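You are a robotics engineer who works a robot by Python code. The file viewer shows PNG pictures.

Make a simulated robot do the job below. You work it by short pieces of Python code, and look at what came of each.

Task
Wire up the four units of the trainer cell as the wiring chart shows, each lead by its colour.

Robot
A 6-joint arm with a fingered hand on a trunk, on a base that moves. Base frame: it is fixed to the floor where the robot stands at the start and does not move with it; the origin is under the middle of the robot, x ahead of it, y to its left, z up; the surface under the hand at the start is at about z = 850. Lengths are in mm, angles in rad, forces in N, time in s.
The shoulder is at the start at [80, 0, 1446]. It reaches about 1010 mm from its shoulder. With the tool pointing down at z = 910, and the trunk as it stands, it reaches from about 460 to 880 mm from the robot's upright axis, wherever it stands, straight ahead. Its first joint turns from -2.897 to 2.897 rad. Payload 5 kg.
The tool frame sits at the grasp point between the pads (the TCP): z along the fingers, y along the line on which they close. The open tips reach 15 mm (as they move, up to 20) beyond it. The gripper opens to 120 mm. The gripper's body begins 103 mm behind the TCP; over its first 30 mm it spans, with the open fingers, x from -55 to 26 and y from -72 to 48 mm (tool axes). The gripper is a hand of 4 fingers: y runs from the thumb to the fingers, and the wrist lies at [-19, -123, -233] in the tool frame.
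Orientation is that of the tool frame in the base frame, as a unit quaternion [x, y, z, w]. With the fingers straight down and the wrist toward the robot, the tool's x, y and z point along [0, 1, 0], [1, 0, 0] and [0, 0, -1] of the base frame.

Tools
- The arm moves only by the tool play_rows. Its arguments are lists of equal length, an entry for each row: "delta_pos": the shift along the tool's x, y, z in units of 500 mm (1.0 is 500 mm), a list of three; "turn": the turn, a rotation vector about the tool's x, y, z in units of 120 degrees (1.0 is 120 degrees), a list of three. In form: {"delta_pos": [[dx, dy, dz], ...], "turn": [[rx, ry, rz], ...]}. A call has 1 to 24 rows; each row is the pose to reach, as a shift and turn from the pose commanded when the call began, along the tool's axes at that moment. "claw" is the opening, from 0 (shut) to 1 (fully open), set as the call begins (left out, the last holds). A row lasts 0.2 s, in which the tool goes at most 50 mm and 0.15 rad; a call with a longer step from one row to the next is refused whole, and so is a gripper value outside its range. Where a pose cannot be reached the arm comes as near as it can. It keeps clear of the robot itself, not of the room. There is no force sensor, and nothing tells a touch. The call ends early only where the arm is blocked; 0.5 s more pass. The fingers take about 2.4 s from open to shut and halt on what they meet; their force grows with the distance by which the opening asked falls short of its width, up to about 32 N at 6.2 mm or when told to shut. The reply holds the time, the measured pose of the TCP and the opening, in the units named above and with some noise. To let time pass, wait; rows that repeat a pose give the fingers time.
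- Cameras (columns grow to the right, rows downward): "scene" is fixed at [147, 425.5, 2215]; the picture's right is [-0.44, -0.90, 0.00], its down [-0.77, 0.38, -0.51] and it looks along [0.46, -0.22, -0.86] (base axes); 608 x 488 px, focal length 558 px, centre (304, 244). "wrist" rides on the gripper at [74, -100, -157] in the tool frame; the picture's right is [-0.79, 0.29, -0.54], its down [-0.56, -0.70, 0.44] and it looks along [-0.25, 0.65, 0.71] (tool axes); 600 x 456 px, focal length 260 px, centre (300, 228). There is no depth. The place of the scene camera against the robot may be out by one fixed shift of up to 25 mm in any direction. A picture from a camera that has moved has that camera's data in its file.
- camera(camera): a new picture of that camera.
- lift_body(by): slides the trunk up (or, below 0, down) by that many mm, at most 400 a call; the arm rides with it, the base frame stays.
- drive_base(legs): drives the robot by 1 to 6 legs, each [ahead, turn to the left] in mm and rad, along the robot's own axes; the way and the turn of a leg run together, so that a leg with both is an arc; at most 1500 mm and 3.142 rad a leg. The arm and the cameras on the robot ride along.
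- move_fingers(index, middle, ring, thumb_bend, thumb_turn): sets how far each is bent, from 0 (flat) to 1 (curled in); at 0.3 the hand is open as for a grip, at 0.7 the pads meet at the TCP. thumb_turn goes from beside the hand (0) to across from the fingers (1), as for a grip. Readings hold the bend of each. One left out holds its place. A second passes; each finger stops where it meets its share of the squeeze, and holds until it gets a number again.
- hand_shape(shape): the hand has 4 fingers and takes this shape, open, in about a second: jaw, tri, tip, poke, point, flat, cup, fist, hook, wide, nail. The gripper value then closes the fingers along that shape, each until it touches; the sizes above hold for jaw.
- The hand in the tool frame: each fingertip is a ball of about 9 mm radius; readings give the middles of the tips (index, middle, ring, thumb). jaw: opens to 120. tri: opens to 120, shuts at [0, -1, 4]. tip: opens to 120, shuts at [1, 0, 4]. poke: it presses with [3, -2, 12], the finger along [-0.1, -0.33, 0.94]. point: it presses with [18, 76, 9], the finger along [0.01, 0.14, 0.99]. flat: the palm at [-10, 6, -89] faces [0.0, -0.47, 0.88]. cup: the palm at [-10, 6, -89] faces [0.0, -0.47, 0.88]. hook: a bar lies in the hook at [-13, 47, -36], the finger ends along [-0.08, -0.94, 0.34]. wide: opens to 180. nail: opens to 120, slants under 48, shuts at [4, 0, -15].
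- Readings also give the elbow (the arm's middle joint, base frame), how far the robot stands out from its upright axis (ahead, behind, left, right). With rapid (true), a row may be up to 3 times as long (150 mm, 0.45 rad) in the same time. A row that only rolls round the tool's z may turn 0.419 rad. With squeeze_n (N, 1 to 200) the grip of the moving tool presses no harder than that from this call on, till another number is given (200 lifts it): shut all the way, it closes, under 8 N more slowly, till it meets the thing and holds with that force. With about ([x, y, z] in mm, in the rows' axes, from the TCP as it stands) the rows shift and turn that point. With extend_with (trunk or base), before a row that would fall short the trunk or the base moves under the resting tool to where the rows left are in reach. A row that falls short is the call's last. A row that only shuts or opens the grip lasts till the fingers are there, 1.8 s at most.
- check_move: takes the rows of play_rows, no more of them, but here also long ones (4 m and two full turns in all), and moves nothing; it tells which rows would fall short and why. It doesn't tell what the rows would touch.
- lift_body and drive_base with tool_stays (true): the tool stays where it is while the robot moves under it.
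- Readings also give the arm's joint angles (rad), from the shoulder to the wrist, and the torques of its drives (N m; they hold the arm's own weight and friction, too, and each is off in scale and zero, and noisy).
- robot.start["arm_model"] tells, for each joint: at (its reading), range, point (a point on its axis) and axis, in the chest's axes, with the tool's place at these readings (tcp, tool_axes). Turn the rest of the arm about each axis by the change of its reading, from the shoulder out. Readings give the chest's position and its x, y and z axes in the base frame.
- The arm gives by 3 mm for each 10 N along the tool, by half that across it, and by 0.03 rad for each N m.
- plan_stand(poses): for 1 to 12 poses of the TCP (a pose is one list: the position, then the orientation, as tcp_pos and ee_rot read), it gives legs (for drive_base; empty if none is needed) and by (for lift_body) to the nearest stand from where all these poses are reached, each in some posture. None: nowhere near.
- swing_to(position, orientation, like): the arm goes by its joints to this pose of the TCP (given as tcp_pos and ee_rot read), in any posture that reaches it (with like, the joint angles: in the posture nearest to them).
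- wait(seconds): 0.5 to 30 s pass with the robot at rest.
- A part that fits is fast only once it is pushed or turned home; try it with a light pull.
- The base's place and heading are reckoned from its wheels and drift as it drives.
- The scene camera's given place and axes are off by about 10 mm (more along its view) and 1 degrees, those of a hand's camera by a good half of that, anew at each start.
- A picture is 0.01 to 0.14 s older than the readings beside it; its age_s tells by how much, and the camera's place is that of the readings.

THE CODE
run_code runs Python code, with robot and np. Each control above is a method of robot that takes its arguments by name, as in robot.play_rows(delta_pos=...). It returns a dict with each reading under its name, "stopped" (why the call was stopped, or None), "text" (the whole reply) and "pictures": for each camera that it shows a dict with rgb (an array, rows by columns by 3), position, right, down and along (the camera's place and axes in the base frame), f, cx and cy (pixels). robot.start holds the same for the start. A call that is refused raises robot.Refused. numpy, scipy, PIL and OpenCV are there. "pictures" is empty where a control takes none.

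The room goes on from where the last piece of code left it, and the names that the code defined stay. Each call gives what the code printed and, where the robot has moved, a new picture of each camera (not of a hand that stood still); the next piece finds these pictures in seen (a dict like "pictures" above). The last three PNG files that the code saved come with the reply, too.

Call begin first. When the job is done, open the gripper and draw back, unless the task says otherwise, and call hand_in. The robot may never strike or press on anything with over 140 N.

Request:
begin()

```text
The code runs in /workdir/runs/start0.
clock: 0.0
tcp_pos: [641.4, -315.3, 1218.1]
ee_rot: [0.707, 0.707, 0.0, 0.0]
grip_width: 119.6
shape: jaw
bend: [0.3, 0.3, 0.3, 0.3, 0.97]
fingertips: [[8.0, 67.7, 4.1], [-13.4, 69.0, 4.9], [-36.5, 69.4, 0.1], [-0.4, -68.8, 2.1]]
joint angles: [0.653, 0.82, 0.0, 1.707, 0.405, -1.957, -0.387]
joint torques: [-0.51, 27.15, 0.22, 7.36, 0.08, 1.79, 0.1]
elbow: [336.9, -196.5, 1195.2]
trunk travel left (down, up): [-725.0, 115.0]
robot x, y, heading: [-0.3, -2.4, 0.002]
stands out: [733.0, 296.0, 338.0, 387.0]
chest position: [-0.3, -1.2, 1444.9]
chest axes: [[1.0, 0.0, -0.0001], [0.0, 1.0, 0.0001], [0.0001, -0.0001, 1.0]]
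at 0 s; pictures: scene, wrist
```

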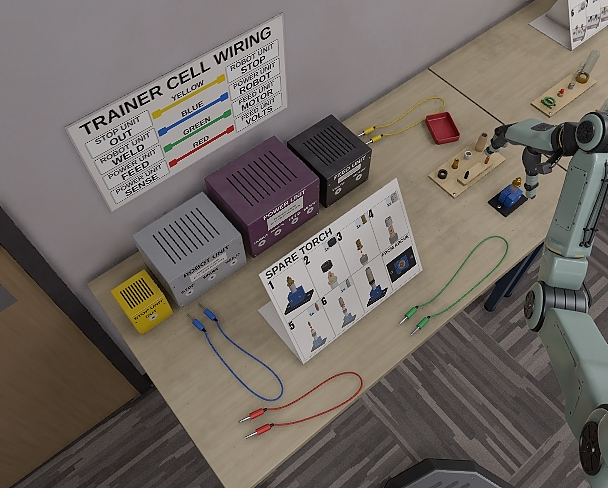

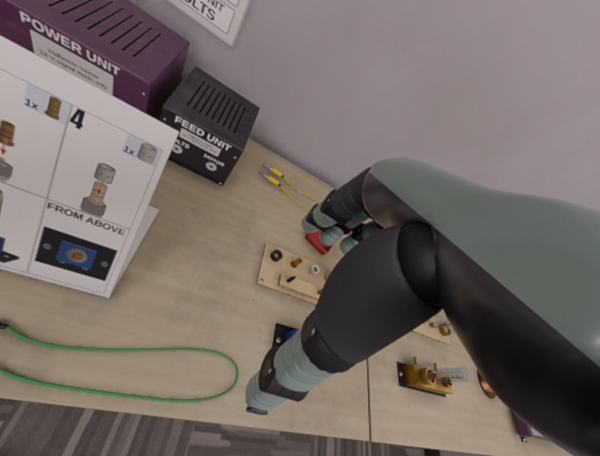

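```python
from PIL import Image
import json
print(robot.start.keys())
for k,v in robot.start.items():
    if k not in ('pictures','text'): print(k, v)
P=robot.start['pictures']
for c in P:
    print(c,{k:v for k,v in P[c].items() if k!='rgb'})
def crop(rgb,box,s,name):
    im=Image.fromarray(rgb).crop(box); im=im.resize((int(im.width*s),int(im.height*s)),Image.LANCZOS); im.save(name)
crop(P['scene']['rgb'],(50,0,310,220),4,'a.png')
crop(P['scene']['rgb'],(90,90,400,350),4,'b.png')
crop(P['scene']['rgb'],(150,200,550,470),3,'c.png')
```

```text
dict_keys(['stopped', 'text', 'clock', 'tcp_pos', 'ee_rot', 'grip_width', 'shape', 'bend', 'fingertips', 'joint angles', 'joint torques', 'elbow', 'trunk travel left (down, up)', 'robot x, y, heading', 'stands out', 'chest position', 'chest axes', 'pictures', 'arm_model'])
stopped None
clock 0.0
tcp_pos [641.4, -315.3, 1218.1]
ee_rot [0.707, 0.707, 0.0, 0.0]
grip_width 119.6
shape jaw
bend [0.3, 0.3, 0.3, 0.3, 0.97]
fingertips [[8.0, 67.7, 4.1], [-13.4, 69.0, 4.9], [-36.5, 69.4, 0.1], [-0.4, -68.8, 2.1]]
joint angles [0.653, 0.82, 0.0, 1.707, 0.405, -1.957, -0.387]
joint torques [-0.51, 27.15, 0.22, 7.36, 0.08, 1.79, 0.1]
elbow [336.9, -196.5, 1195.2]
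trunk travel left (down, up) [-725.0, 115.0]
robot x, y, heading [-0.3, -2.4, 0.002]
stands out [733.0, 296.0, 338.0, 387.0]
chest position [-0.3, -1.2, 1444.9]
chest axes [[1.0, 0.0, -0.0001], [0.0, 1.0, 0.0001], [0.0001, -0.0001, 1.0]]
arm_model {'at': [0.65223, 0.82083, 0.0, 1.70623, 0.40527, -1.95721, -0.38746], 'range': [[-2.86234, 2.86234], [-1.15192, 2.16421], [0.0, 0.0], [0.03491, 2.56563], [-2.86234, 2.86234], [-2.00713, 2.00713], [-3.00197, 3.00197]], 'point': [[79.8, 0.2, 105.1], [79.8, 0.2, 0.1], [150.9, -54.1, -83.2], [337.6, -196.7, -249.0], [412.5, -254.0, -182.5], [518.4, -334.8, 6.4], [560.5, -334.8, -49.5]], 'axis': [[0.0001, -0.0001, -1.0], [-0.607, -0.7947, 0.0], [0.0, 0.0, 0.0], [-0.607, -0.7947, 0.0], [0.458, -0.3498, 0.8172], [-0.3018, -0.9259, -0.2272], [0.6018, -0.0002, -0.7986]], 'slides': [False, False, False, False, False, False, False], 'tcp': [641.3, -315.4, -226.6], 'tool_axes': [[0.0, 1.0, -0.0002], [1.0, 0.0, 0.0], [0.0, -0.0002, -1.0]]}
scene {'position': array([ 147. ,  425.5, 2215. ]), 'right': array([-0.4405, -0.8978,  0.    ]), 'down': array([-0.7733,  0.3794, -0.508 ]), 'along': array([ 0.4561, -0.2238, -0.8613]), 'f': 557.9, 'cx': 304.0, 'cy': 244.0, 'age_s': 0.056}
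wrist {'position': array([ 541.7, -240.7, 1375.5]), 'right': array([ 0.2893, -0.7895,  0.5412]), 'down': array([-0.7005, -0.5599, -0.4424]), 'along': array([ 0.6524, -0.2512, -0.7151]), 'f': 260.0, 'cx': 300.0, 'cy': 228.0, 'age_s': 0.035}
at 0 s; pictures: a.png, b.png, c.png
```

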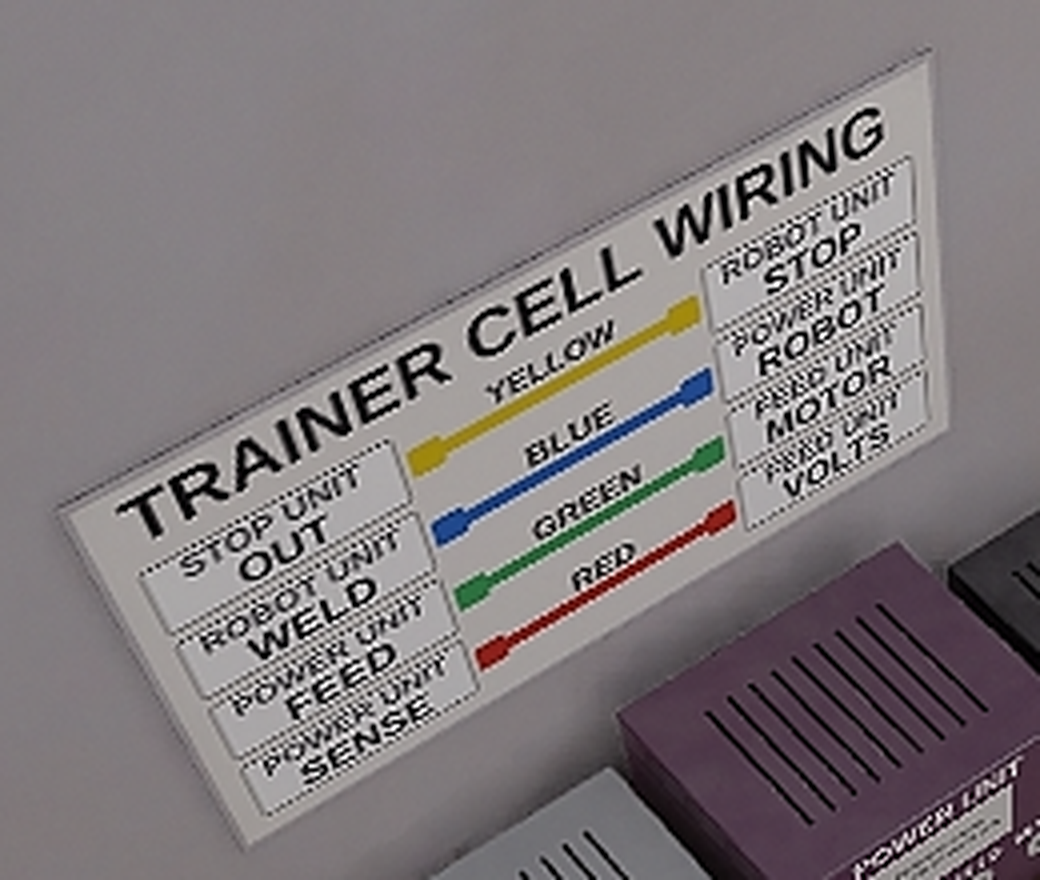

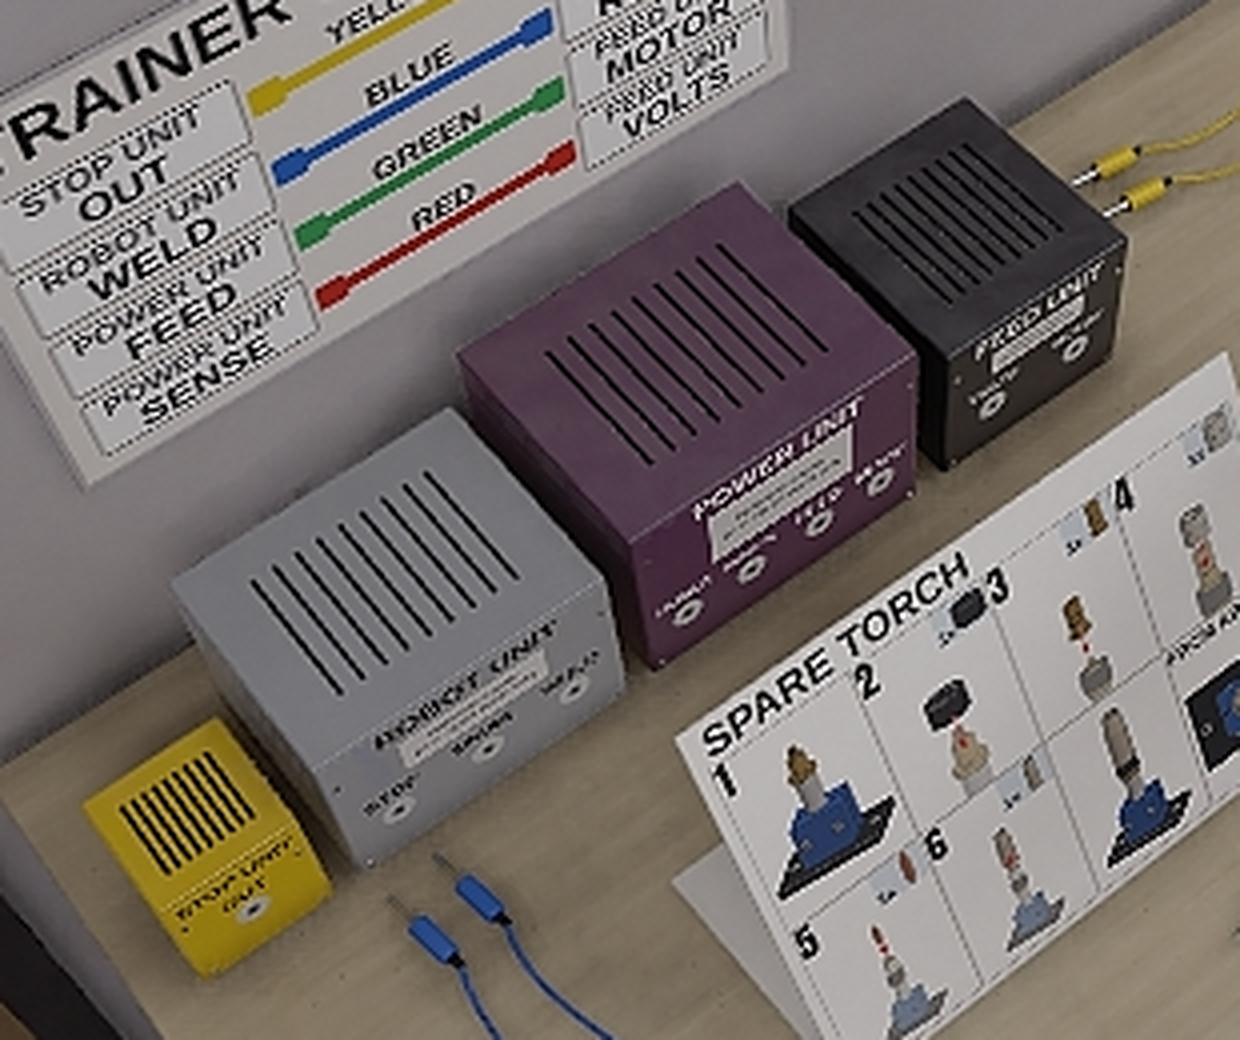

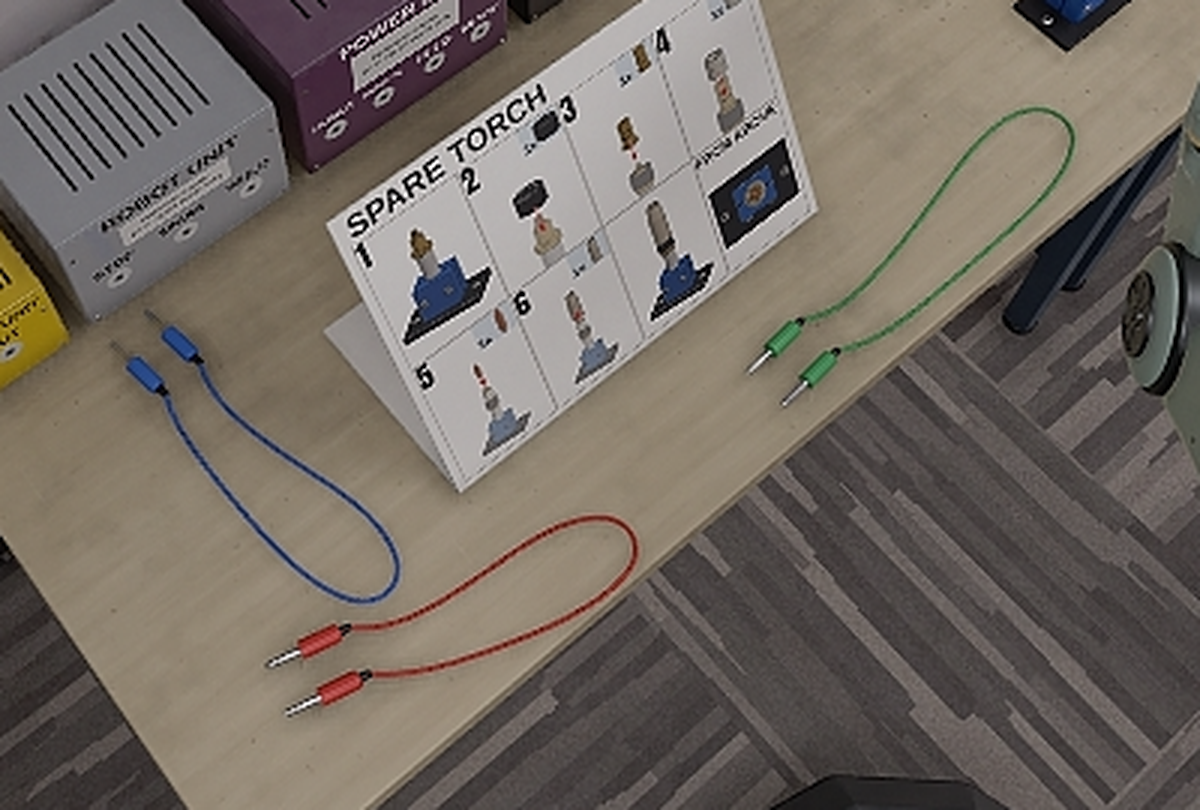

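```python
from scipy.spatial.transform import Rotation as Rot
np.set_printoptions(precision=1,suppress=True,linewidth=150)
def ray(cam,u,v):
    d=np.array(cam['along'])+np.array(cam['right'])*(u-cam['cx'])/cam['f']+np.array(cam['down'])*(v-cam['cy'])/cam['f']
    return np.array(cam['position'],float),d/np.linalg.norm(d)
def onz(cam,u,v,z):
    o,d=ray(cam,u,v); return o+d*(z-o[2])/d[2]
def onx(cam,u,v,x):
    o,d=ray(cam,u,v); return o+d*(x-o[0])/d[0]
def proj(cam,p):
    q=np.array(p,float)-np.array(cam['position']); z=q@np.array(cam['along'])
    return np.array([cam['cx']+cam['f']*(q@np.array(cam['right']))/z, cam['cy']+cam['f']*(q@np.array(cam['down']))/z])
S0=P['scene']; W0=P['wrist']
b=lambda u,v:(90+u/4,90+v/4)
c=lambda u,v:(150+u/3,200+v/3)
pts={'stop BL':b(205,978),'stop BR':b(331,895),'rob BL':b(365,870),'rob BR':b(625,692),'pow BL':b(655,672),'pow BR':b(915,495),'feed BL':b(945,470),'feed BR':b(1118,352),
'sign FL':c(460,492),'sign FR':c(818,210),'sign backL':c(323,332),'blue1':c(143,374),'blue2':c(181,343),'red1':c(321,640),'red2':c(339,688),'green1':c(784,336),'green2':c(819,369),'yel1':b(1116,162),'yel2':b(1148,193),
'table edge':c(360,808),'table edge2':c(1190,130),'tableL':c(0,520),'tableL2':c(188,808),'tableback':(88,284),'tableback2':(430,68)}
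for k,v in pts.items(): print(k,onz(S0,*v,850))
```

```text
stop BL [811.1 569.6 850. ]
stop BR [830.5 476.9 850. ]
rob BL [837.6 450.6 850. ]
rob BR [885.5 242.3 850. ]
pow BL [890.9 217.1 850. ]
pow BR [943.3 -13.4 850. ]
feed BL [953.3 -43.4 850. ]
feed BR [ 991.8 -211.8  850. ]
sign FL [555.3 227.  850. ]
sign FR [ 650.4 -187.   850. ]
sign backL [739.6 271.7 850. ]
blue1 [772.4 428.7 850. ]
blue2 [785.1 388.3 850. ]
red1 [494.5 381.1 850. ]
red2 [453.9 383.4 850. ]
green1 [556.7 -92.4 850. ]
green2 [ 516.5 -103.4  850. ]
yel1 [1159.3 -304.9  850. ]
yel2 [1119.5 -311.8  850. ]
table edge [365.4 405.2 850. ]
table edge2 [ 567.9 -549.5  850. ]
tableL [702.5 581.6 850. ]
tableL2 [423.3 523.3 850. ]
tableback [1015.5  655.1  850. ]
tableback2 [1316.4 -638.1  850. ]
at 0 s; pictures: none, as the robot has not moved
```

```python
import datetime
th=np.radians(12.8)
U=np.array([np.cos(th),np.sin(th),0]);V=np.array([-np.sin(th),np.cos(th),0]);Z=np.array([0,0,1.])
RT=np.c_[U,V,Z]
def T(p): return RT.T@np.array(p,float)
def B(p): return RT@np.array(p,float)
def onplane(cam,u,v,n,dist):
    o,d=ray(cam,u,v); return o+d*(dist-o@n)/(d@n)
for k,v in pts.items(): print(k,T(onz(S0,*v,850)))
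socks={'OUT':b(252,910),'STOP':b(398,810),'r2':b(487,750),'WELD':b(573,690),'p1':b(686,612),'p2':b(752,568),'p3':b(818,523),'p4':b(880,481),'VOLTS':b(992,405),'MOTOR':b(1075,348),
'stopTL':b(152,895),'robTL':b(312,768),'powTL':b(630,540),'powTR':b(920,350),'feedTL':b(945,355)}
for k,v in socks.items(): print(k,T(onplane(S0,*v,U,917)))
print('sign top L',T(onplane(S0,*c(325,222),V,99)),'R',T(onplane(S0,397,178,V,-327)))
print(T(onz(W0,108,297,850)),T(onz(W0,158,208,850)))
```

```text
stop BL [917.2 375.8 850. ]
stop BR [915.5 281.1 850. ]
rob BL [916.6 253.9 850. ]
rob BR [917.2  40.1 850. ]
pow BL [916.9  14.4 850. ]
pow BR [ 916.9 -222.1  850. ]
feed BL [ 920.  -253.5  850. ]
feed BR [ 920.2 -426.3  850. ]
sign FL [591.8  98.4 850. ]
sign FR [ 592.8 -326.4  850. ]
sign backL [781.4 101.1 850. ]
blue1 [848.1 246.9 850. ]
blue2 [851.6 204.7 850. ]
red1 [566.6 262.1 850. ]
red2 [527.5 273.3 850. ]
green1 [ 522.4 -213.4  850. ]
green2 [ 480.8 -215.2  850. ]
yel1 [1062.9 -554.2  850. ]
yel2 [1022.6 -552.   850. ]
table edge [446.1 314.2 850. ]
table edge2 [ 432.1 -661.6  850. ]
tableL [813.9 411.5 850. ]
tableL2 [528.7 416.5 850. ]
tableback [1135.4  413.8  850. ]
tableback2 [1142.3 -913.9  850. ]
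OUT [917. 329. 893.]
STOP [917.  218.2 894.7]
r2 [917.  148.2 894.6]
WELD [917.   78.2 897. ]
p1 [917.  -16.8 899.2]
p2 [917.  -73.8 898.6]
p3 [ 917.  -132.3  899.3]
p4 [ 917.  -188.4  899.5]
VOLTS [ 917.  -293.2  900.2]
MOTOR [ 917.  -373.6  901.6]
stopTL [917.  374.1 982.2]
robTL [ 917.   257.  1004.3]
powTL [ 917.    17.1 1024.5]
powTR [ 917.  -221.3 1024.7]
feedTL [ 917.  -244.2 1000.3]
sign top L [ 751.3   99.  1103.3] R [ 748.8 -327.  1107.1]
[ 597.4 -302.4  850. ] [ 789.2 -303.1  850. ]
at 0 s; pictures: none, as the robot has not moved
```

```python
import cv2, os, pickle
AM=robot.start['arm_model']
AT=np.array(AM['at']);PT=np.array(AM['point']);AX=np.array(AM['axis']);RNG=np.array(AM['range'])
TCP0=np.array(AM['tcp']);R0=Rot.from_matrix(np.array(AM['tool_axes']).T).as_matrix()
def rv(v): return Rot.from_rotvec(v).as_matrix()
def fk(q):
    R=np.eye(3);t=np.zeros(3);ps=[]
    for i in range(7):
        ps.append(R@PT[i]+t)
        if i==2: continue
        a=AX[i]/np.linalg.norm(AX[i]);Ri=rv(a*(q[i]-AT[i]))
        t=R@(PT[i]-Ri@PT[i])+t;R=R@Ri
    return R@TCP0+t,R@R0,np.array(ps)
from scipy.optimize import least_squares
IDX=[0,1,3,4,5,6]
def ik(p,R,q0):
    def f(x):
        q=np.zeros(7);q[IDX]=x;pp,RR,_=fk(q)
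        return np.r_[pp-p,300*Rot.from_matrix(RR@R.T).as_rotvec()]
    x0=np.clip(np.array(q0)[IDX],RNG[IDX,0]+1e-3,RNG[IDX,1]-1e-3)
    s=least_squares(f,x0,bounds=(RNG[IDX,0],RNG[IDX,1]),max_nfev=60)
    q=np.zeros(7);q[IDX]=s.x
    return q,np.linalg.norm(s.fun)
class St: pass
st=St(); st.r=robot.start
def meas(r=None):
    r=r or st.r
    return np.array(r['tcp_pos'],float),Rot.from_quat(r['ee_rot']).as_matrix()
def sync(r):
    st.r=r; st.p,st.R=meas(r)
sync(robot.start)
def show(r=None):
    r=r or st.r; p,R=meas(r)
    print('t',r['clock'],'stop',r['stopped'],'tcpT',T(p),'cmdT',T(st.p),'w',r['grip_width'],'q',r['joint angles'],'base',r['robot x, y, heading'],'chestz',r['chest position'][2])
def rows_for(poses):
    dp=[];tr=[]
    for p,R in poses:
        dp.append((st.R.T@(p-st.p)/500).tolist()); tr.append((Rot.from_matrix(st.R.T@R).as_rotvec()/np.radians(120)).tolist())
    return dp,tr
def interp(p0,R0_,p1,R1,step,astep):
    w=Rot.from_matrix(R0_.T@R1).as_rotvec()
    n=int(max(1,np.ceil(np.linalg.norm(p1-p0)/step),np.ceil(np.linalg.norm(w)/astep)))
    return [(p0+(p1-p0)*k/n,R0_@rv(w*k/n)) for k in range(1,n+1)]
def play(poses,**kw):
    i=0
    while i<len(poses):
        ch=[]
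        for ps in poses[i:i+24]:
            if ch and np.linalg.norm(Rot.from_matrix(st.R.T@ps[1]).as_rotvec())>2.0: break
            if ch and np.abs(st.R.T@(ps[0]-st.p)).max()>495: break
            ch.append(ps)
        dp,tr=rows_for(ch)
        r=robot.play_rows(delta_pos=dp,turn=tr,**kw); st.r=r
        st.p,st.R=ch[-1][0].copy(),ch[-1][1].copy()
        pm,Rm=meas(r)
        if r['stopped'] or np.linalg.norm(pm-st.p)>15:
            print('STOP',r['stopped'],r['text'][:400]); sync(r); return False
        i+=len(ch)
    return True
def move(p=None,R=None,step=35,astep=0.12,**kw):
    p=st.p if p is None else np.array(p,float); R=st.R if R is None else R
    return play(interp(st.p,st.R,p,R,step,astep),**kw)
def moveT(p=None,R=None,**kw):
    return move(None if p is None else B(p),None if R is None else RT@R,**kw)
def grip(c,n=1,**kw):
    r=robot.play_rows(delta_pos=[[0,0,0]]*n,turn=[[0,0,0]]*n,claw=c,**kw); st.r=r; return r
LOG=[]
def snap(cam='wrist',tag=''):
    r=robot.camera(camera=cam); c=dict(r['pictures'][cam]); c['tag']=tag;c['cam']=cam
    if 'tcp_pos' in r: st.r=r
    c['r']={k:v for k,v in st.r.items() if k not in('pictures','text')}
    c['cmd']=(st.p.copy(),st.R.copy())
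    LOG.append(c); return c
def save(c,name,box=None,s=2):
    rgb=c['rgb'] if isinstance(c,dict) else c
    crop(rgb,box or (0,0,rgb.shape[1],rgb.shape[0]),s,name)
ims=[]
for sh in ['tri','tip','nail']:
    r=robot.hand_shape(shape=sh); st.r=r
    r=grip(0.2,3)
    print(sh,r['grip_width'],r['bend'],r['fingertips'])
    w=snap('wrist',sh); s=snap('scene',sh)
    ims.append(np.hstack([w['rgb'],np.array(Image.fromarray(s['rgb']).crop((470,90,608,210)).resize((524,456),Image.LANCZOS))]))
Image.fromarray(np.vstack(ims)).save('a.png')
print(r['text'])
```

```text
tri 23.4 [0.62, 0.62, 0.95, 0.62, 1.0] [[11.0, 19.4, 4.4], [-12.2, 20.8, 5.4], [-33.0, -7.5, -64.6], [-0.1, -22.4, 3.9]]
tip 22.6 [0.62, 0.93, 0.95, 0.62, 1.0] [[0.9, 19.9, 5.1], [-11.8, -3.6, -55.5], [-32.8, -7.9, -65.7], [-0.3, -22.4, 2.5]]
nail 23.7 [0.72, 0.93, 0.95, 0.48, 1.0] [[4.4, 21.2, -14.2], [-10.9, -3.7, -55.0], [-33.3, -8.1, -65.4], [3.3, -22.5, -15.7]]
clock: 10.2
tcp_pos: [641.3, -315.3, 1218.2]
ee_rot: [0.707, 0.707, 0.0, 0.0]
grip_width: 23.7
shape: nail
bend: [0.72, 0.93, 0.95, 0.48, 1.0]
fingertips: [[4.4, 21.2, -14.2], [-10.9, -3.7, -55.0], [-33.3, -8.1, -65.4], [3.3, -22.5, -15.7]]
joint angles: [0.653, 0.82, 0.0, 1.707, 0.405, -1.957, -0.387]
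joint torques: [-0.7, 27.4, 0.28, 7.05, 0.06, 1.65, 0.13]
elbow: [336.9, -196.5, 1195.2]
joints allow a turn about the tool's z of: [1.047, -0.349]
trunk travel left (down, up): [-725.0, 115.0]
robot x, y, heading: [-0.3, -2.4, 0.002]
stands out: [714.0, 296.0, 338.0, 387.0]
chest position: [-0.4, -1.2, 1444.9]
chest axes: [[1.0, 0.0, -0.0001], [0.0, 1.0, 0.0001], [0.0001, -0.0001, 1.0]]
at 10 s; pictures: scene, wrist, a.png
```

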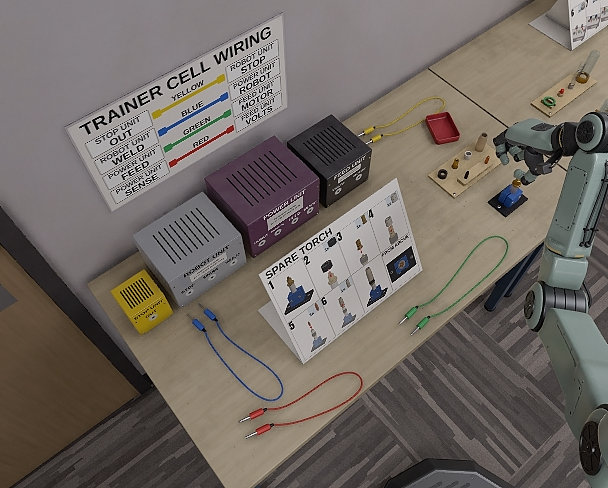

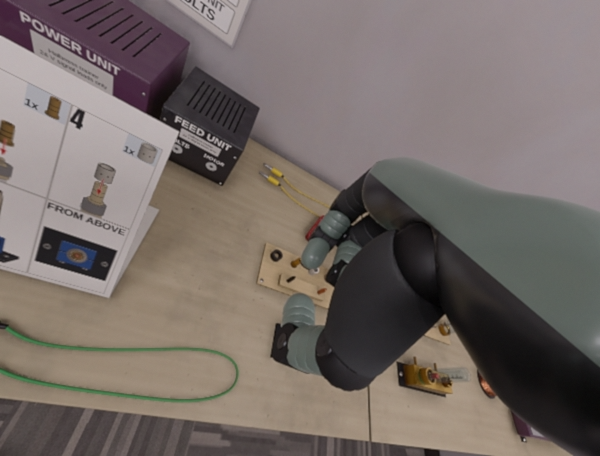

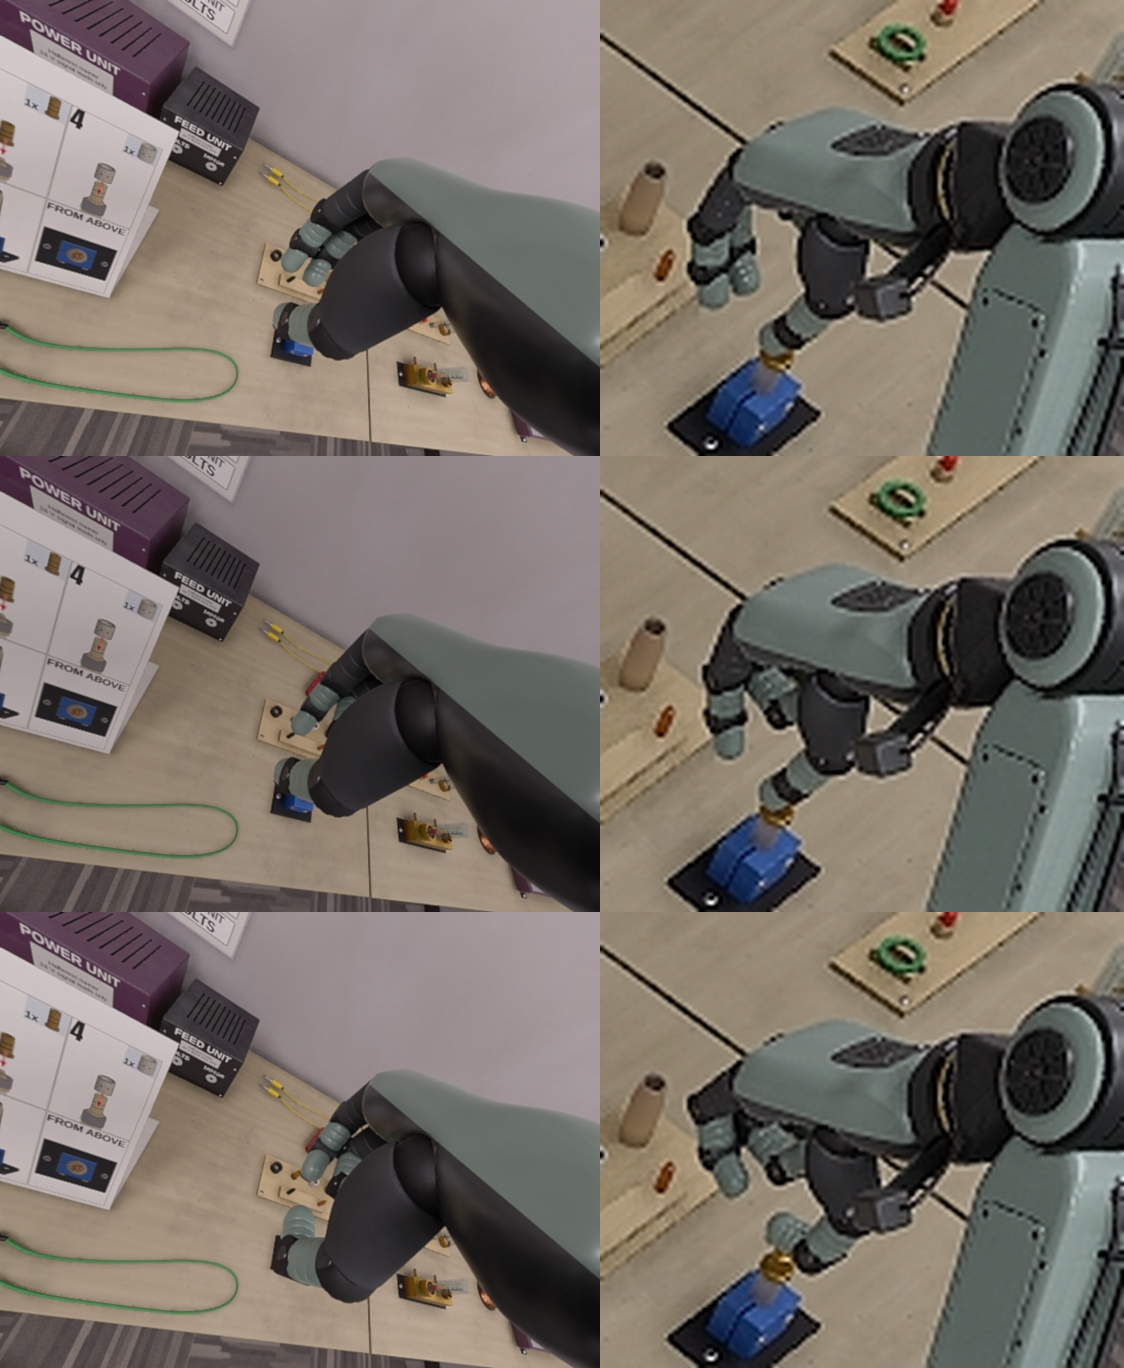

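```python
print('leg',T(onz(S0,490,308,0)),T(onz(S0,508,294,0)),'base front',[onz(S0,*p,300) for p in [(386,487),(425,460),(470,460),(520,487)]])
for k,v in {'tray':(442,127),'wood a':(428,176),'wood b':(455,197),'wood c':(505,160),'torchbase a':(488,201),'torchbase b':(506,218),'torchbase c':(528,199),'yel loop':(444,100),'green loop':(504,240),'red loop':(361,378),'blue loop':(275,400)}.items(): print(k,T(onz(S0,*v,850)))
# world model in bench frame
BOX={'stop':([917,281,850],[1040,376,982]),'rob':([917,40,850],[1110,254,1005]),'pow':([917,-222,850],[1120,15,1026]),'feed':([917,-427,850],[1100,-250,1002]),
 'wall':([1145,-3000,0],[1500,3000,3000]),'table':([438,-2200,810],[1145,416,850]),'torch':([620,-720,850],[720,-590,950]),'wood':([780,-780,850],[900,-540,930])}
SIGN={'o':np.array([592.,-113,850]),'yaw':0.0}
def d_box(P_,lo,hi):
    lo=np.array(lo);hi=np.array(hi)
    d=np.maximum(np.maximum(lo-P_,P_-hi),0);o=np.linalg.norm(d,axis=1)
    ins=np.minimum(P_-lo,hi-P_).min(1)
    return np.where(o>0,o,-ins)
def d_sign(P_):
    Q=(P_-SIGN['o'])@rv([0,0,SIGN['yaw']])
    e=np.array([158,0,256.]);L=np.linalg.norm(e);e/=L;n=np.array([-e[2],0,e[0]])
    Q2=np.c_[Q@e,Q[:,1],Q@n]
    return np.minimum(d_box(Q2,[0,-214,-2],[L,214,2]),d_box(Q,[0,-214,0],[190,214,3]))
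def seg(a,b,r,n): 
    r=np.linspace(*r,n) if isinstance(r,tuple) else np.full(n,r)
    return np.c_[np.linspace(a,b,n),r]
HAND={'cam':np.vstack([seg([78,-108,-166],[40,-100,-175],(24,14),3)]),
 'palm':np.vstack([seg([x,25,-112],[x,-50,-150],22,4) for x in(7,-15,-38)]+[seg([-19,-55,-143],[-19,-123,-233],40,4)]),
 'thumb':seg([8,-50,-110],[3,-52,-50],(21,19),4),
 'thumb2':seg([3,-52,-50],[0,-30,-18],(14,12),3),
 'fing':np.vstack([seg([x,35,-100],[x,50,-50],13,3) for x in(15,-12,-38)]+[seg([x,50,-50],[x,30,-18],12,3) for x in(13,-12)])}
def chest(r=None):
    r=r or st.r
    return np.array(r['chest position'],float),np.array(r['chest axes']).T
def clear(q,ch,detail=False):
    c0,Rc=ch;p,R,ps=fk(q)
    parts={'upper':seg(ps[1],ps[3],58,8),'fore':seg(ps[3],ps[5],(56,50),10)}
    for k,h in HAND.items(): parts[k]=np.c_[h[:,:3]@R.T+p,h[:,3]]
    out=[]
    for k,s in parts.items():
        W=(s[:,:3]@Rc.T+c0)@RT
        for n,(lo,hi) in BOX.items(): out.append(((d_box(W,lo,hi)-s[:,3]).min(),k,n))
        out.append(((d_sign(W)-s[:,3]).min(),k,'sign'))
    out.sort()
    return [(round(float(a)),b_,c_) for a,b_,c_ in out[:3]] if detail else (round(float(out[0][0])),)+out[0][1:]
def ikT(pT,R_T,ch,q0):
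    c0,Rc=ch
    return ik(Rc.T@(B(pT)-c0),Rc.T@RT@R_T,q0)
def Rt(yaw=0,tilt=0,roll=0):
    # plug axis (pin direction) at yaw from +u; tilt: fingers lean toward the pin; roll>0: wrist comes upright
    Rb=np.array([[1,0,0],[0,-1,0],[0,0,-1.]])
    return rv([0,0,np.radians(yaw)])@rv([np.radians(roll),0,0])@rv([0,-np.radians(tilt),0])@Rb
def stand(u,v,hd,z):
    return B([u,v,z]),RT@rv([0,0,np.radians(hd)])
def ikall(pT,R_T,ch):
    out=[]
    for q5,q6,q7 in[(0,-1,0),(0,-1,1.5),(0,-1,-1.5),(1.5,-1,-1.5),(-1.5,-1,1.5),(2.5,1,2.5),(-2.5,1,-2.5),(1.5,1,1.5),(-1.5,1,-1.5)]:
        q,e=ikT(pT,R_T,ch,[0,0.8,0,1,q5,q6,q7])
        if e<1 and not any(np.abs(q-o).max()<.05 for o in out): out.append(q)
    return out
print(Rt(0,20,20)@np.array([-19,-123,-233]))
np.set_printoptions(precision=2)
for (bu,bv) in [(150,300),(200,300),(150,450),(200,100)]:
  ch=stand(bu,bv,0,1545)
  for name,p,R in [('OUT',[885,329,898],Rt(0,20)),('STOPback',[840,218,898],Rt(0,20)),('WELDback',[840,78,898],Rt(0,20)),('ROBOTback',[840,-17,898],Rt(0,10,-10)),('ROBOT',[890,-17,898],Rt(0,10,-10))]:
    s=ikall(p,R,ch)
    print((bu,bv),name,[(q,clear(q,ch)) for q in s[:1]])
```

```text
leg [ 499.7 -861.8    0. ] [ 494.9 -973.8    0. ] base front [array([243.5,  88.5, 300. ]), array([257.7, -66.2, 300. ]), array([ 193.4, -197.2,  300. ]), array([  56.3, -292.9,  300. ])]
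tray [ 925.3 -748.4  850. ]
wood a [ 813.4 -570.7  850. ]
wood b [ 707.1 -577.3  850. ]
wood c [ 706.6 -802.2  850. ]
torchbase a [ 635.3 -643.   850. ]
torchbase b [ 561.7 -638.   850. ]
torchbase c [ 565.2 -741.3  850. ]
yel loop [1004.9 -840.6  850. ]
green loop [ 515.6 -575.8  850. ]
red loop [473.7   9.3 850. ]
blue loop [564.8 208.9 850. ]
[-97.5  42.9 241.7]
(150, 300) OUT [(array([-0.27,  0.58,  0.  ,  0.76, -0.75, -1.29,  2.15]), (14, 'fing', 'stop'))]
(150, 300) STOPback [(array([-0.08,  0.36,  0.  ,  1.13, -0.71, -1.28,  1.91]), (49, 'fing', 'table'))]
(150, 300) WELDback [(array([ 0.19,  0.38,  0.  ,  1.09, -0.65, -1.1 ,  1.69]), (26, 'palm', 'sign'))]
(150, 300) ROBOTback [(array([ 0.28,  0.58,  0.  ,  0.73, -0.87, -1.05,  1.69]), (1, 'fore', 'sign'))]
(150, 300) ROBOT []
(200, 300) OUT [(array([-0.29,  0.4 ,  0.  ,  1.06, -0.73, -1.4 ,  2.09]), (14, 'fing', 'stop'))]
(200, 300) STOPback [(array([-0.09,  0.22,  0.  ,  1.34, -0.7 , -1.33,  1.87]), (49, 'fing', 'table'))]
(200, 300) WELDback [(array([ 0.21,  0.24,  0.  ,  1.3 , -0.62, -1.14,  1.63]), (26, 'palm', 'sign'))]
(200, 300) ROBOTback [(array([ 0.3 ,  0.4 ,  0.  ,  1.03, -0.82, -1.12,  1.57]), (1, 'fore', 'sign'))]
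(200, 300) ROBOT [(array([ 0.28,  0.58,  0.  ,  0.73, -0.87, -1.05,  1.69]), (5, 'fing', 'pow'))]
(150, 450) OUT [(array([-0.  ,  0.5 ,  0.  ,  0.9 , -0.72, -1.17,  1.9 ]), (14, 'fing', 'stop'))]
(150, 450) STOPback [(array([ 0.21,  0.39,  0.  ,  1.08, -0.64, -1.09,  1.67]), (49, 'fing', 'table'))]
(150, 450) WELDback [(array([ 0.45,  0.55,  0.  ,  0.82, -0.59, -0.86,  1.51]), (26, 'palm', 'sign'))]
(150, 450) ROBOTback []
(150, 450) ROBOT []
(200, 100) OUT []
(200, 100) STOPback [(array([-0.48,  0.38,  0.  ,  1.1 , -0.72, -1.54,  2.22]), (49, 'fing', 'table'))]
(200, 100) WELDback [(array([-0.21,  0.24,  0.  ,  1.3 , -0.71, -1.41,  1.97]), (26, 'palm', 'sign'))]
(200, 100) ROBOTback [(array([-0.09,  0.33,  0.  ,  1.14, -0.84, -1.43,  1.81]), (-11, 'fore', 'sign'))]
(200, 100) ROBOT [(array([-0.08,  0.49,  0.  ,  0.88, -0.86, -1.36,  1.88]), (-10, 'fore', 'sign'))]
at 10 s; pictures: none, as the robot has not moved
```

```python
BOX['torch']=([555,-745,850],[640,-635,950]);BOX['wood']=([700,-805,850],[815,-570,930])
def sim(poses,q=None,ch=None):
    q=np.array(st.r['joint angles']) if q is None else q; ch=ch or chest(); worst=(1e9,);emax=0;jump=0
    for p,R in poses:
        q2,e=ik(ch[1].T@(p-ch[0]),ch[1].T@R,q); jump=max(jump,np.abs(q2-q).max()); q=q2; emax=max(emax,e)
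        c_=clear(q,ch)
        if c_[0]<worst[0]: worst=c_
    return worst,emax,jump,q
def go(pT=None,R_T=None,step=35,astep=0.12,minc=15,dry=False,**kw):
    p=st.p if pT is None else B(pT); R=st.R if R_T is None else RT@R_T
    poses=interp(st.p,st.R,p,R,step,astep)
    w,e,j,q=sim(poses)
    if dry or w[0]<minc or e>2 or j>0.7:
        print('DRY' if dry else 'NOT MOVED',w,round(e,1),round(j,2),q)
        if not dry: raise RuntimeError('unsafe')
        return
    if not play(poses,**kw): raise RuntimeError('stopped')
robot.hand_shape(shape='tri'); grip(0.25)
r=robot.lift_body(by=100); sync(r); show()
go([620,-200,1290],Rt(80,0,0)); show(); snap('wrist','s1')
go([640,50,1270],Rt(70,0,0)); show(); a=snap('wrist','s2')
go([660,250,1150],Rt(70,0,0)); show(); a2=snap('wrist','s3')
save(LOG[-3],'a.png');save(a,'b.png');save(a2,'c.png')
```

```text
t 15.0 stop None tcpT [ 555.82 -451.36 1318.8 ] cmdT [ 555.82 -451.36 1318.8 ] w 31.1 q [0.653, 0.826, 0.0, 1.705, 0.407, -1.96, -0.386] base [-0.3, -2.4, 0.002] chestz 1544.4
NOT MOVED (205, 'fing', 'sign') 9.4 0.07 [ 0.19  0.6   0.    2.06  0.16 -2.01 -0.12]
Traceback (most recent call last):
  File "code6", line 21, in <module>
    go([620,-200,1290],Rt(80,0,0)); show(); snap('wrist','s1')
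    ~~^^^^^^^^^^^^^^^^^^^^^^^^^^^^
  File "code6", line 16, in go
    if not dry: raise RuntimeError('unsafe')
                ^^^^^^^^^^^^^^^^^^^^^^^^^^^^
RuntimeError: unsafe
at 15 s; pictures: scene, wrist
```

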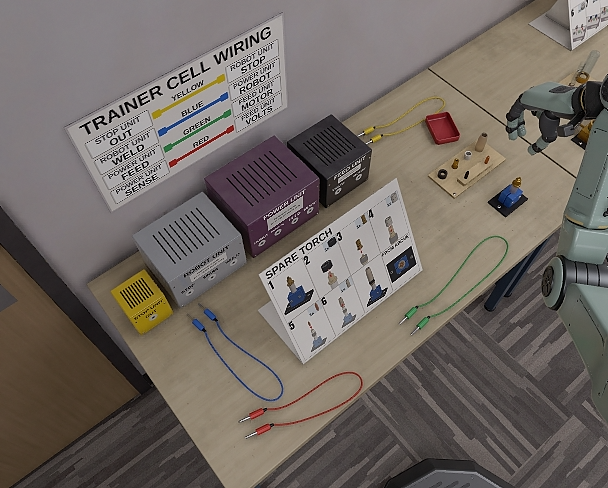

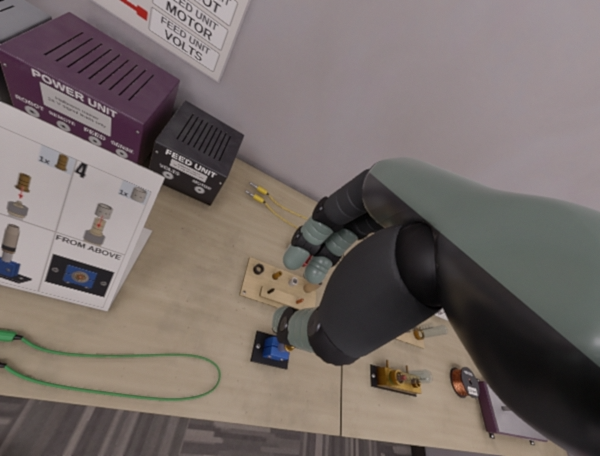

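```python
go([720,-330,1250],Rt(80,0,0)); show(); snap('wrist','s1')
go([740,-100,1230],Rt(70,0,0)); show(); a=snap('wrist','s2')
go([720,200,1210],Rt(70,0,0)); show(); a2=snap('wrist','s3')
save(LOG[-3],'a.png');save(a,'b.png');save(a2,'c.png')
```

```text
t 17.0 stop None tcpT [ 720.51 -328.59 1248.  ] cmdT [ 720. -330. 1250.] w 31.1 q [0.311, 0.806, 0.0, 1.473, 0.213, -1.663, -0.269] base [-0.3, -2.4, 0.002] chestz 1542.6
t 19.5 stop None tcpT [ 739.31  -97.31 1229.7 ] cmdT [ 740. -100. 1230.] w 31.1 q [-0.119, 0.656, 0.0, 1.721, -0.145, -1.745, 0.169] base [-0.3, -2.4, 0.002] chestz 1542.6
t 21.9 stop None tcpT [ 719.64  201.57 1211.3 ] cmdT [ 720.  200. 1210.] w 31.1 q [-0.663, 0.689, 0.0, 1.581, -0.45, -1.763, 0.585] base [-0.3, -2.4, 0.002] chestz 1544.9
at 22 s; pictures: scene, wrist, a.png, b.png, c.png
```

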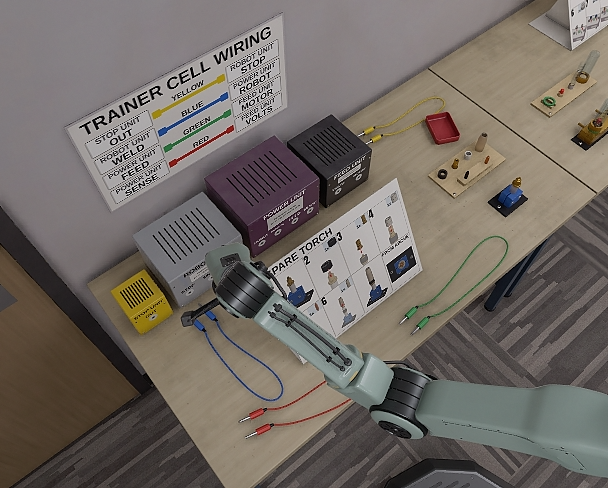

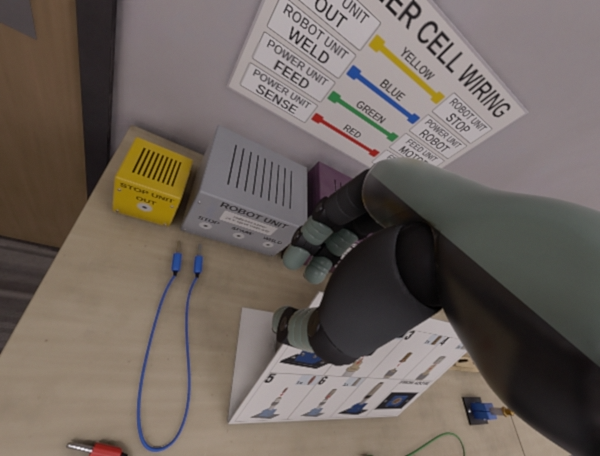

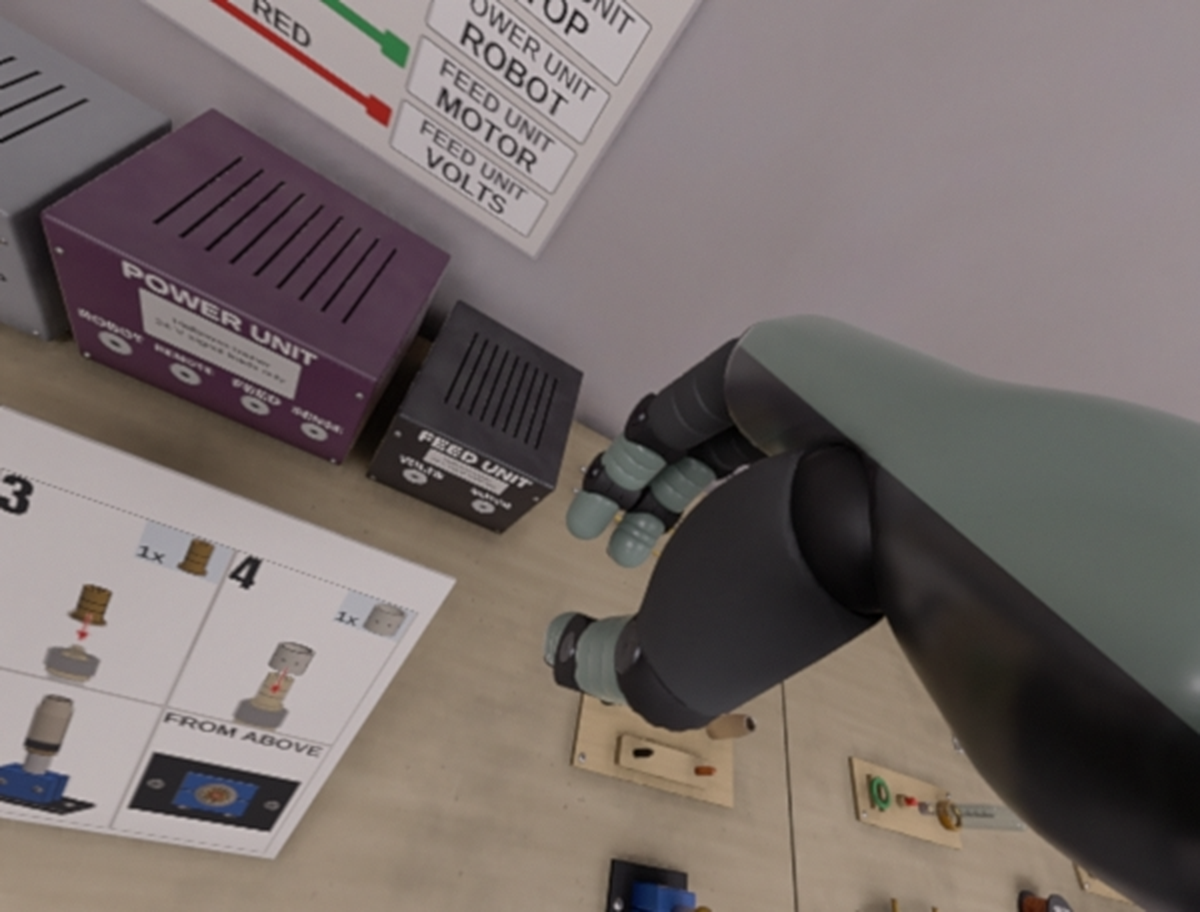

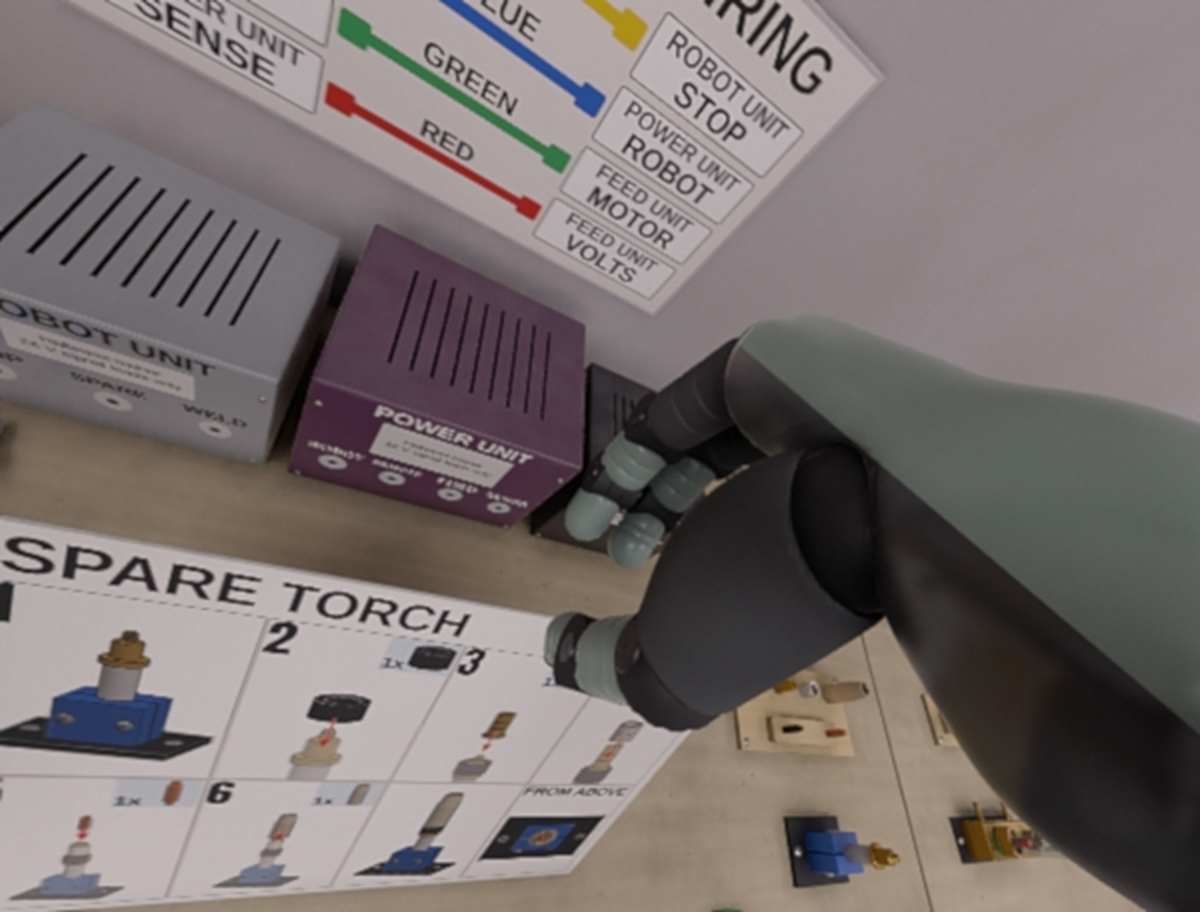

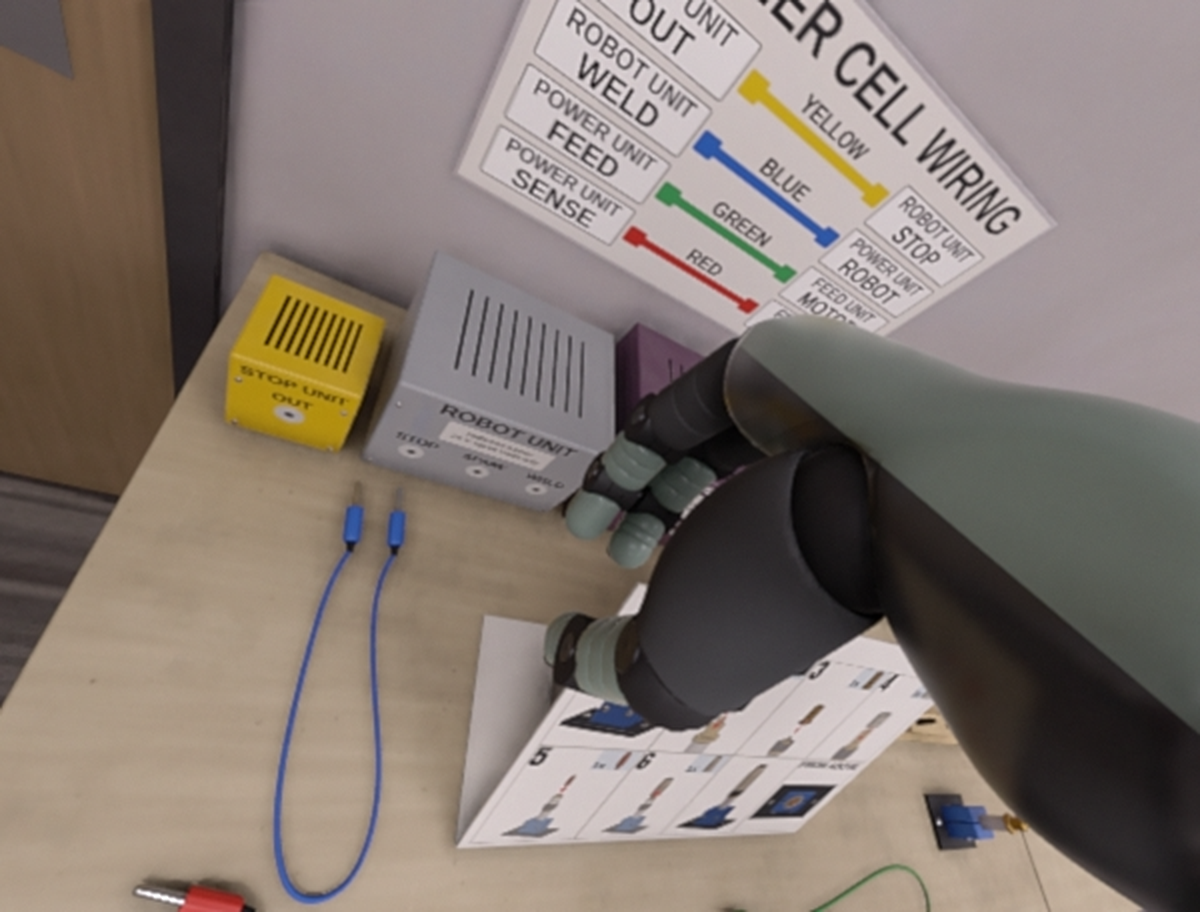

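```python
cands=[([720,250,1080],Rt(70,0,0)),([760,270,980],Rt(70,0,0)),([770,260,950],Rt(45,10,0)),([760,250,950],Rt(20,25,0)),([740,230,980],Rt(0,35,0)),([750,280,960],Rt(0,20,20)),([720,250,1000],Rt(40,20,20)),([800,300,1000],Rt(90,0,15))]
q=np.array(st.r['joint angles']);p0,R0_=st.p,st.R
for p,R in cands:
    w,e,j,q=sim(interp(p0,R0_,B(p),RT@R,35,.12),q); p0,R0_=B(p),RT@R
    print(p,w,round(e,1),round(j,2),q)
```

```text
[720, 250, 1080] (86, 'fing', 'sign') 0.0 0.08 [-0.73  0.61  0.    1.31 -0.48 -1.48  0.8 ]
[760, 270, 980] (89, 'fing', 'sign') 0.0 0.18 [-0.73  0.75  0.    0.77 -0.53 -1.11  1.  ]
[770, 260, 950] (82, 'palm', 'sign') 0.0 0.18 [-0.74  0.87  0.    0.41 -0.68 -1.04  1.65]
[760, 250, 950] (74, 'palm', 'sign') 0.0 0.13 [-0.8   0.8   0.    0.47 -0.81 -1.16  2.24]
[740, 230, 980] (66, 'fing', 'sign') 0.0 0.1 [-0.85  0.78  0.    0.53 -0.88 -1.39  2.61]
[750, 280, 960] (76, 'fing', 'sign') 0.3 0.24 [-0.76  1.    0.    0.21 -0.46 -1.16  2.45]
[720, 250, 1000] (69, 'palm', 'sign') 72.2 0.18 [-0.64  1.12  0.    0.03 -0.29 -0.94  1.6 ]
[800, 300, 1000] (72, 'fing', 'rob') 61.6 0.17 [-0.65  1.09  0.    0.21 -0.2  -0.9   0.52]
at 22 s; pictures: none, as the robot has not moved
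```

```python
def overlay_arm(c,name,box,s=4):
    q=np.array(c['r']['joint angles']);c0,Rc=chest(c['r']);p,R,ps=fk(q)
    im=np.array(Image.fromarray(c['rgb']).crop(box).resize(((box[2]-box[0])*s,(box[3]-box[1])*s),Image.LANCZOS))
    for t in np.linspace(0,1,5):
        w=Rc@(ps[3]*(1-t)+ps[5]*t)+c0; uv=(proj(c,w)-box[:2])*s; z=(w-c['position'])@c['along']
        for rad,col in((30,(255,0,0)),(50,(255,255,0))): cv2.circle(im,tuple(int(x) for x in uv),int(rad*c['f']/z*s),col,1)
    Image.fromarray(im).save(name)
s=snap('scene'); overlay_arm(s,'a.png',(170,230,450,450))
for i,(p,R) in enumerate(cands[:6]):
    go(p,R); robot.wait(seconds=0.5); snap('wrist','c%d'%i); show()
    if i==4: s=snap('scene'); overlay_arm(s,'c.png',(130,230,410,450))
Image.fromarray(np.vstack([np.hstack([LOG[j]['rgb'] for j in js]) for js in np.array([k for k,c_ in enumerate(LOG) if c_['tag'].startswith('c')]).reshape(3,2)])).save('b.png')
```

```text
t 23.3 stop None tcpT [ 718.74  253.57 1079.7 ] cmdT [ 720.  250. 1080.] w 31.1 q [-0.74, 0.609, 0.0, 1.314, -0.478, -1.482, 0.798] base [-0.3, -2.4, 0.002] chestz 1544.9
t 25.8 stop None tcpT [758.42 274.29 981.6 ] cmdT [760. 270. 980.] w 31.1 q [-0.735, 0.742, 0.0, 0.78, -0.531, -1.124, 0.993] base [-0.3, -2.4, 0.002] chestz 1543.2
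t 28.1 stop None tcpT [769.39 260.31 950.1 ] cmdT [770. 260. 950.] w 31.1 q [-0.745, 0.864, 0.0, 0.415, -0.679, -1.042, 1.648] base [-0.3, -2.4, 0.002] chestz 1546.9
t 30.0 stop None tcpT [760.96 252.08 951.6 ] cmdT [760. 250. 950.] w 31.1 q [-0.798, 0.803, 0.0, 0.466, -0.805, -1.152, 2.243] base [-0.3, -2.4, 0.002] chestz 1546.9
t 31.7 stop None tcpT [741.03 232.5  980.5 ] cmdT [740. 230. 980.] w 31.1 q [-0.852, 0.782, 0.0, 0.525, -0.881, -1.381, 2.623] base [-0.3, -2.4, 0.002] chestz 1546.9
t 33.5 stop None tcpT [749.58 281.43 959.1 ] cmdT [750. 280. 960.] w 31.1 q [-0.764, 0.998, 0.0, 0.208, -0.469, -1.164, 2.461] base [-0.3, -2.4, 0.002] chestz 1545.0
at 34 s; pictures: scene, wrist, a.png, c.png, b.png
```

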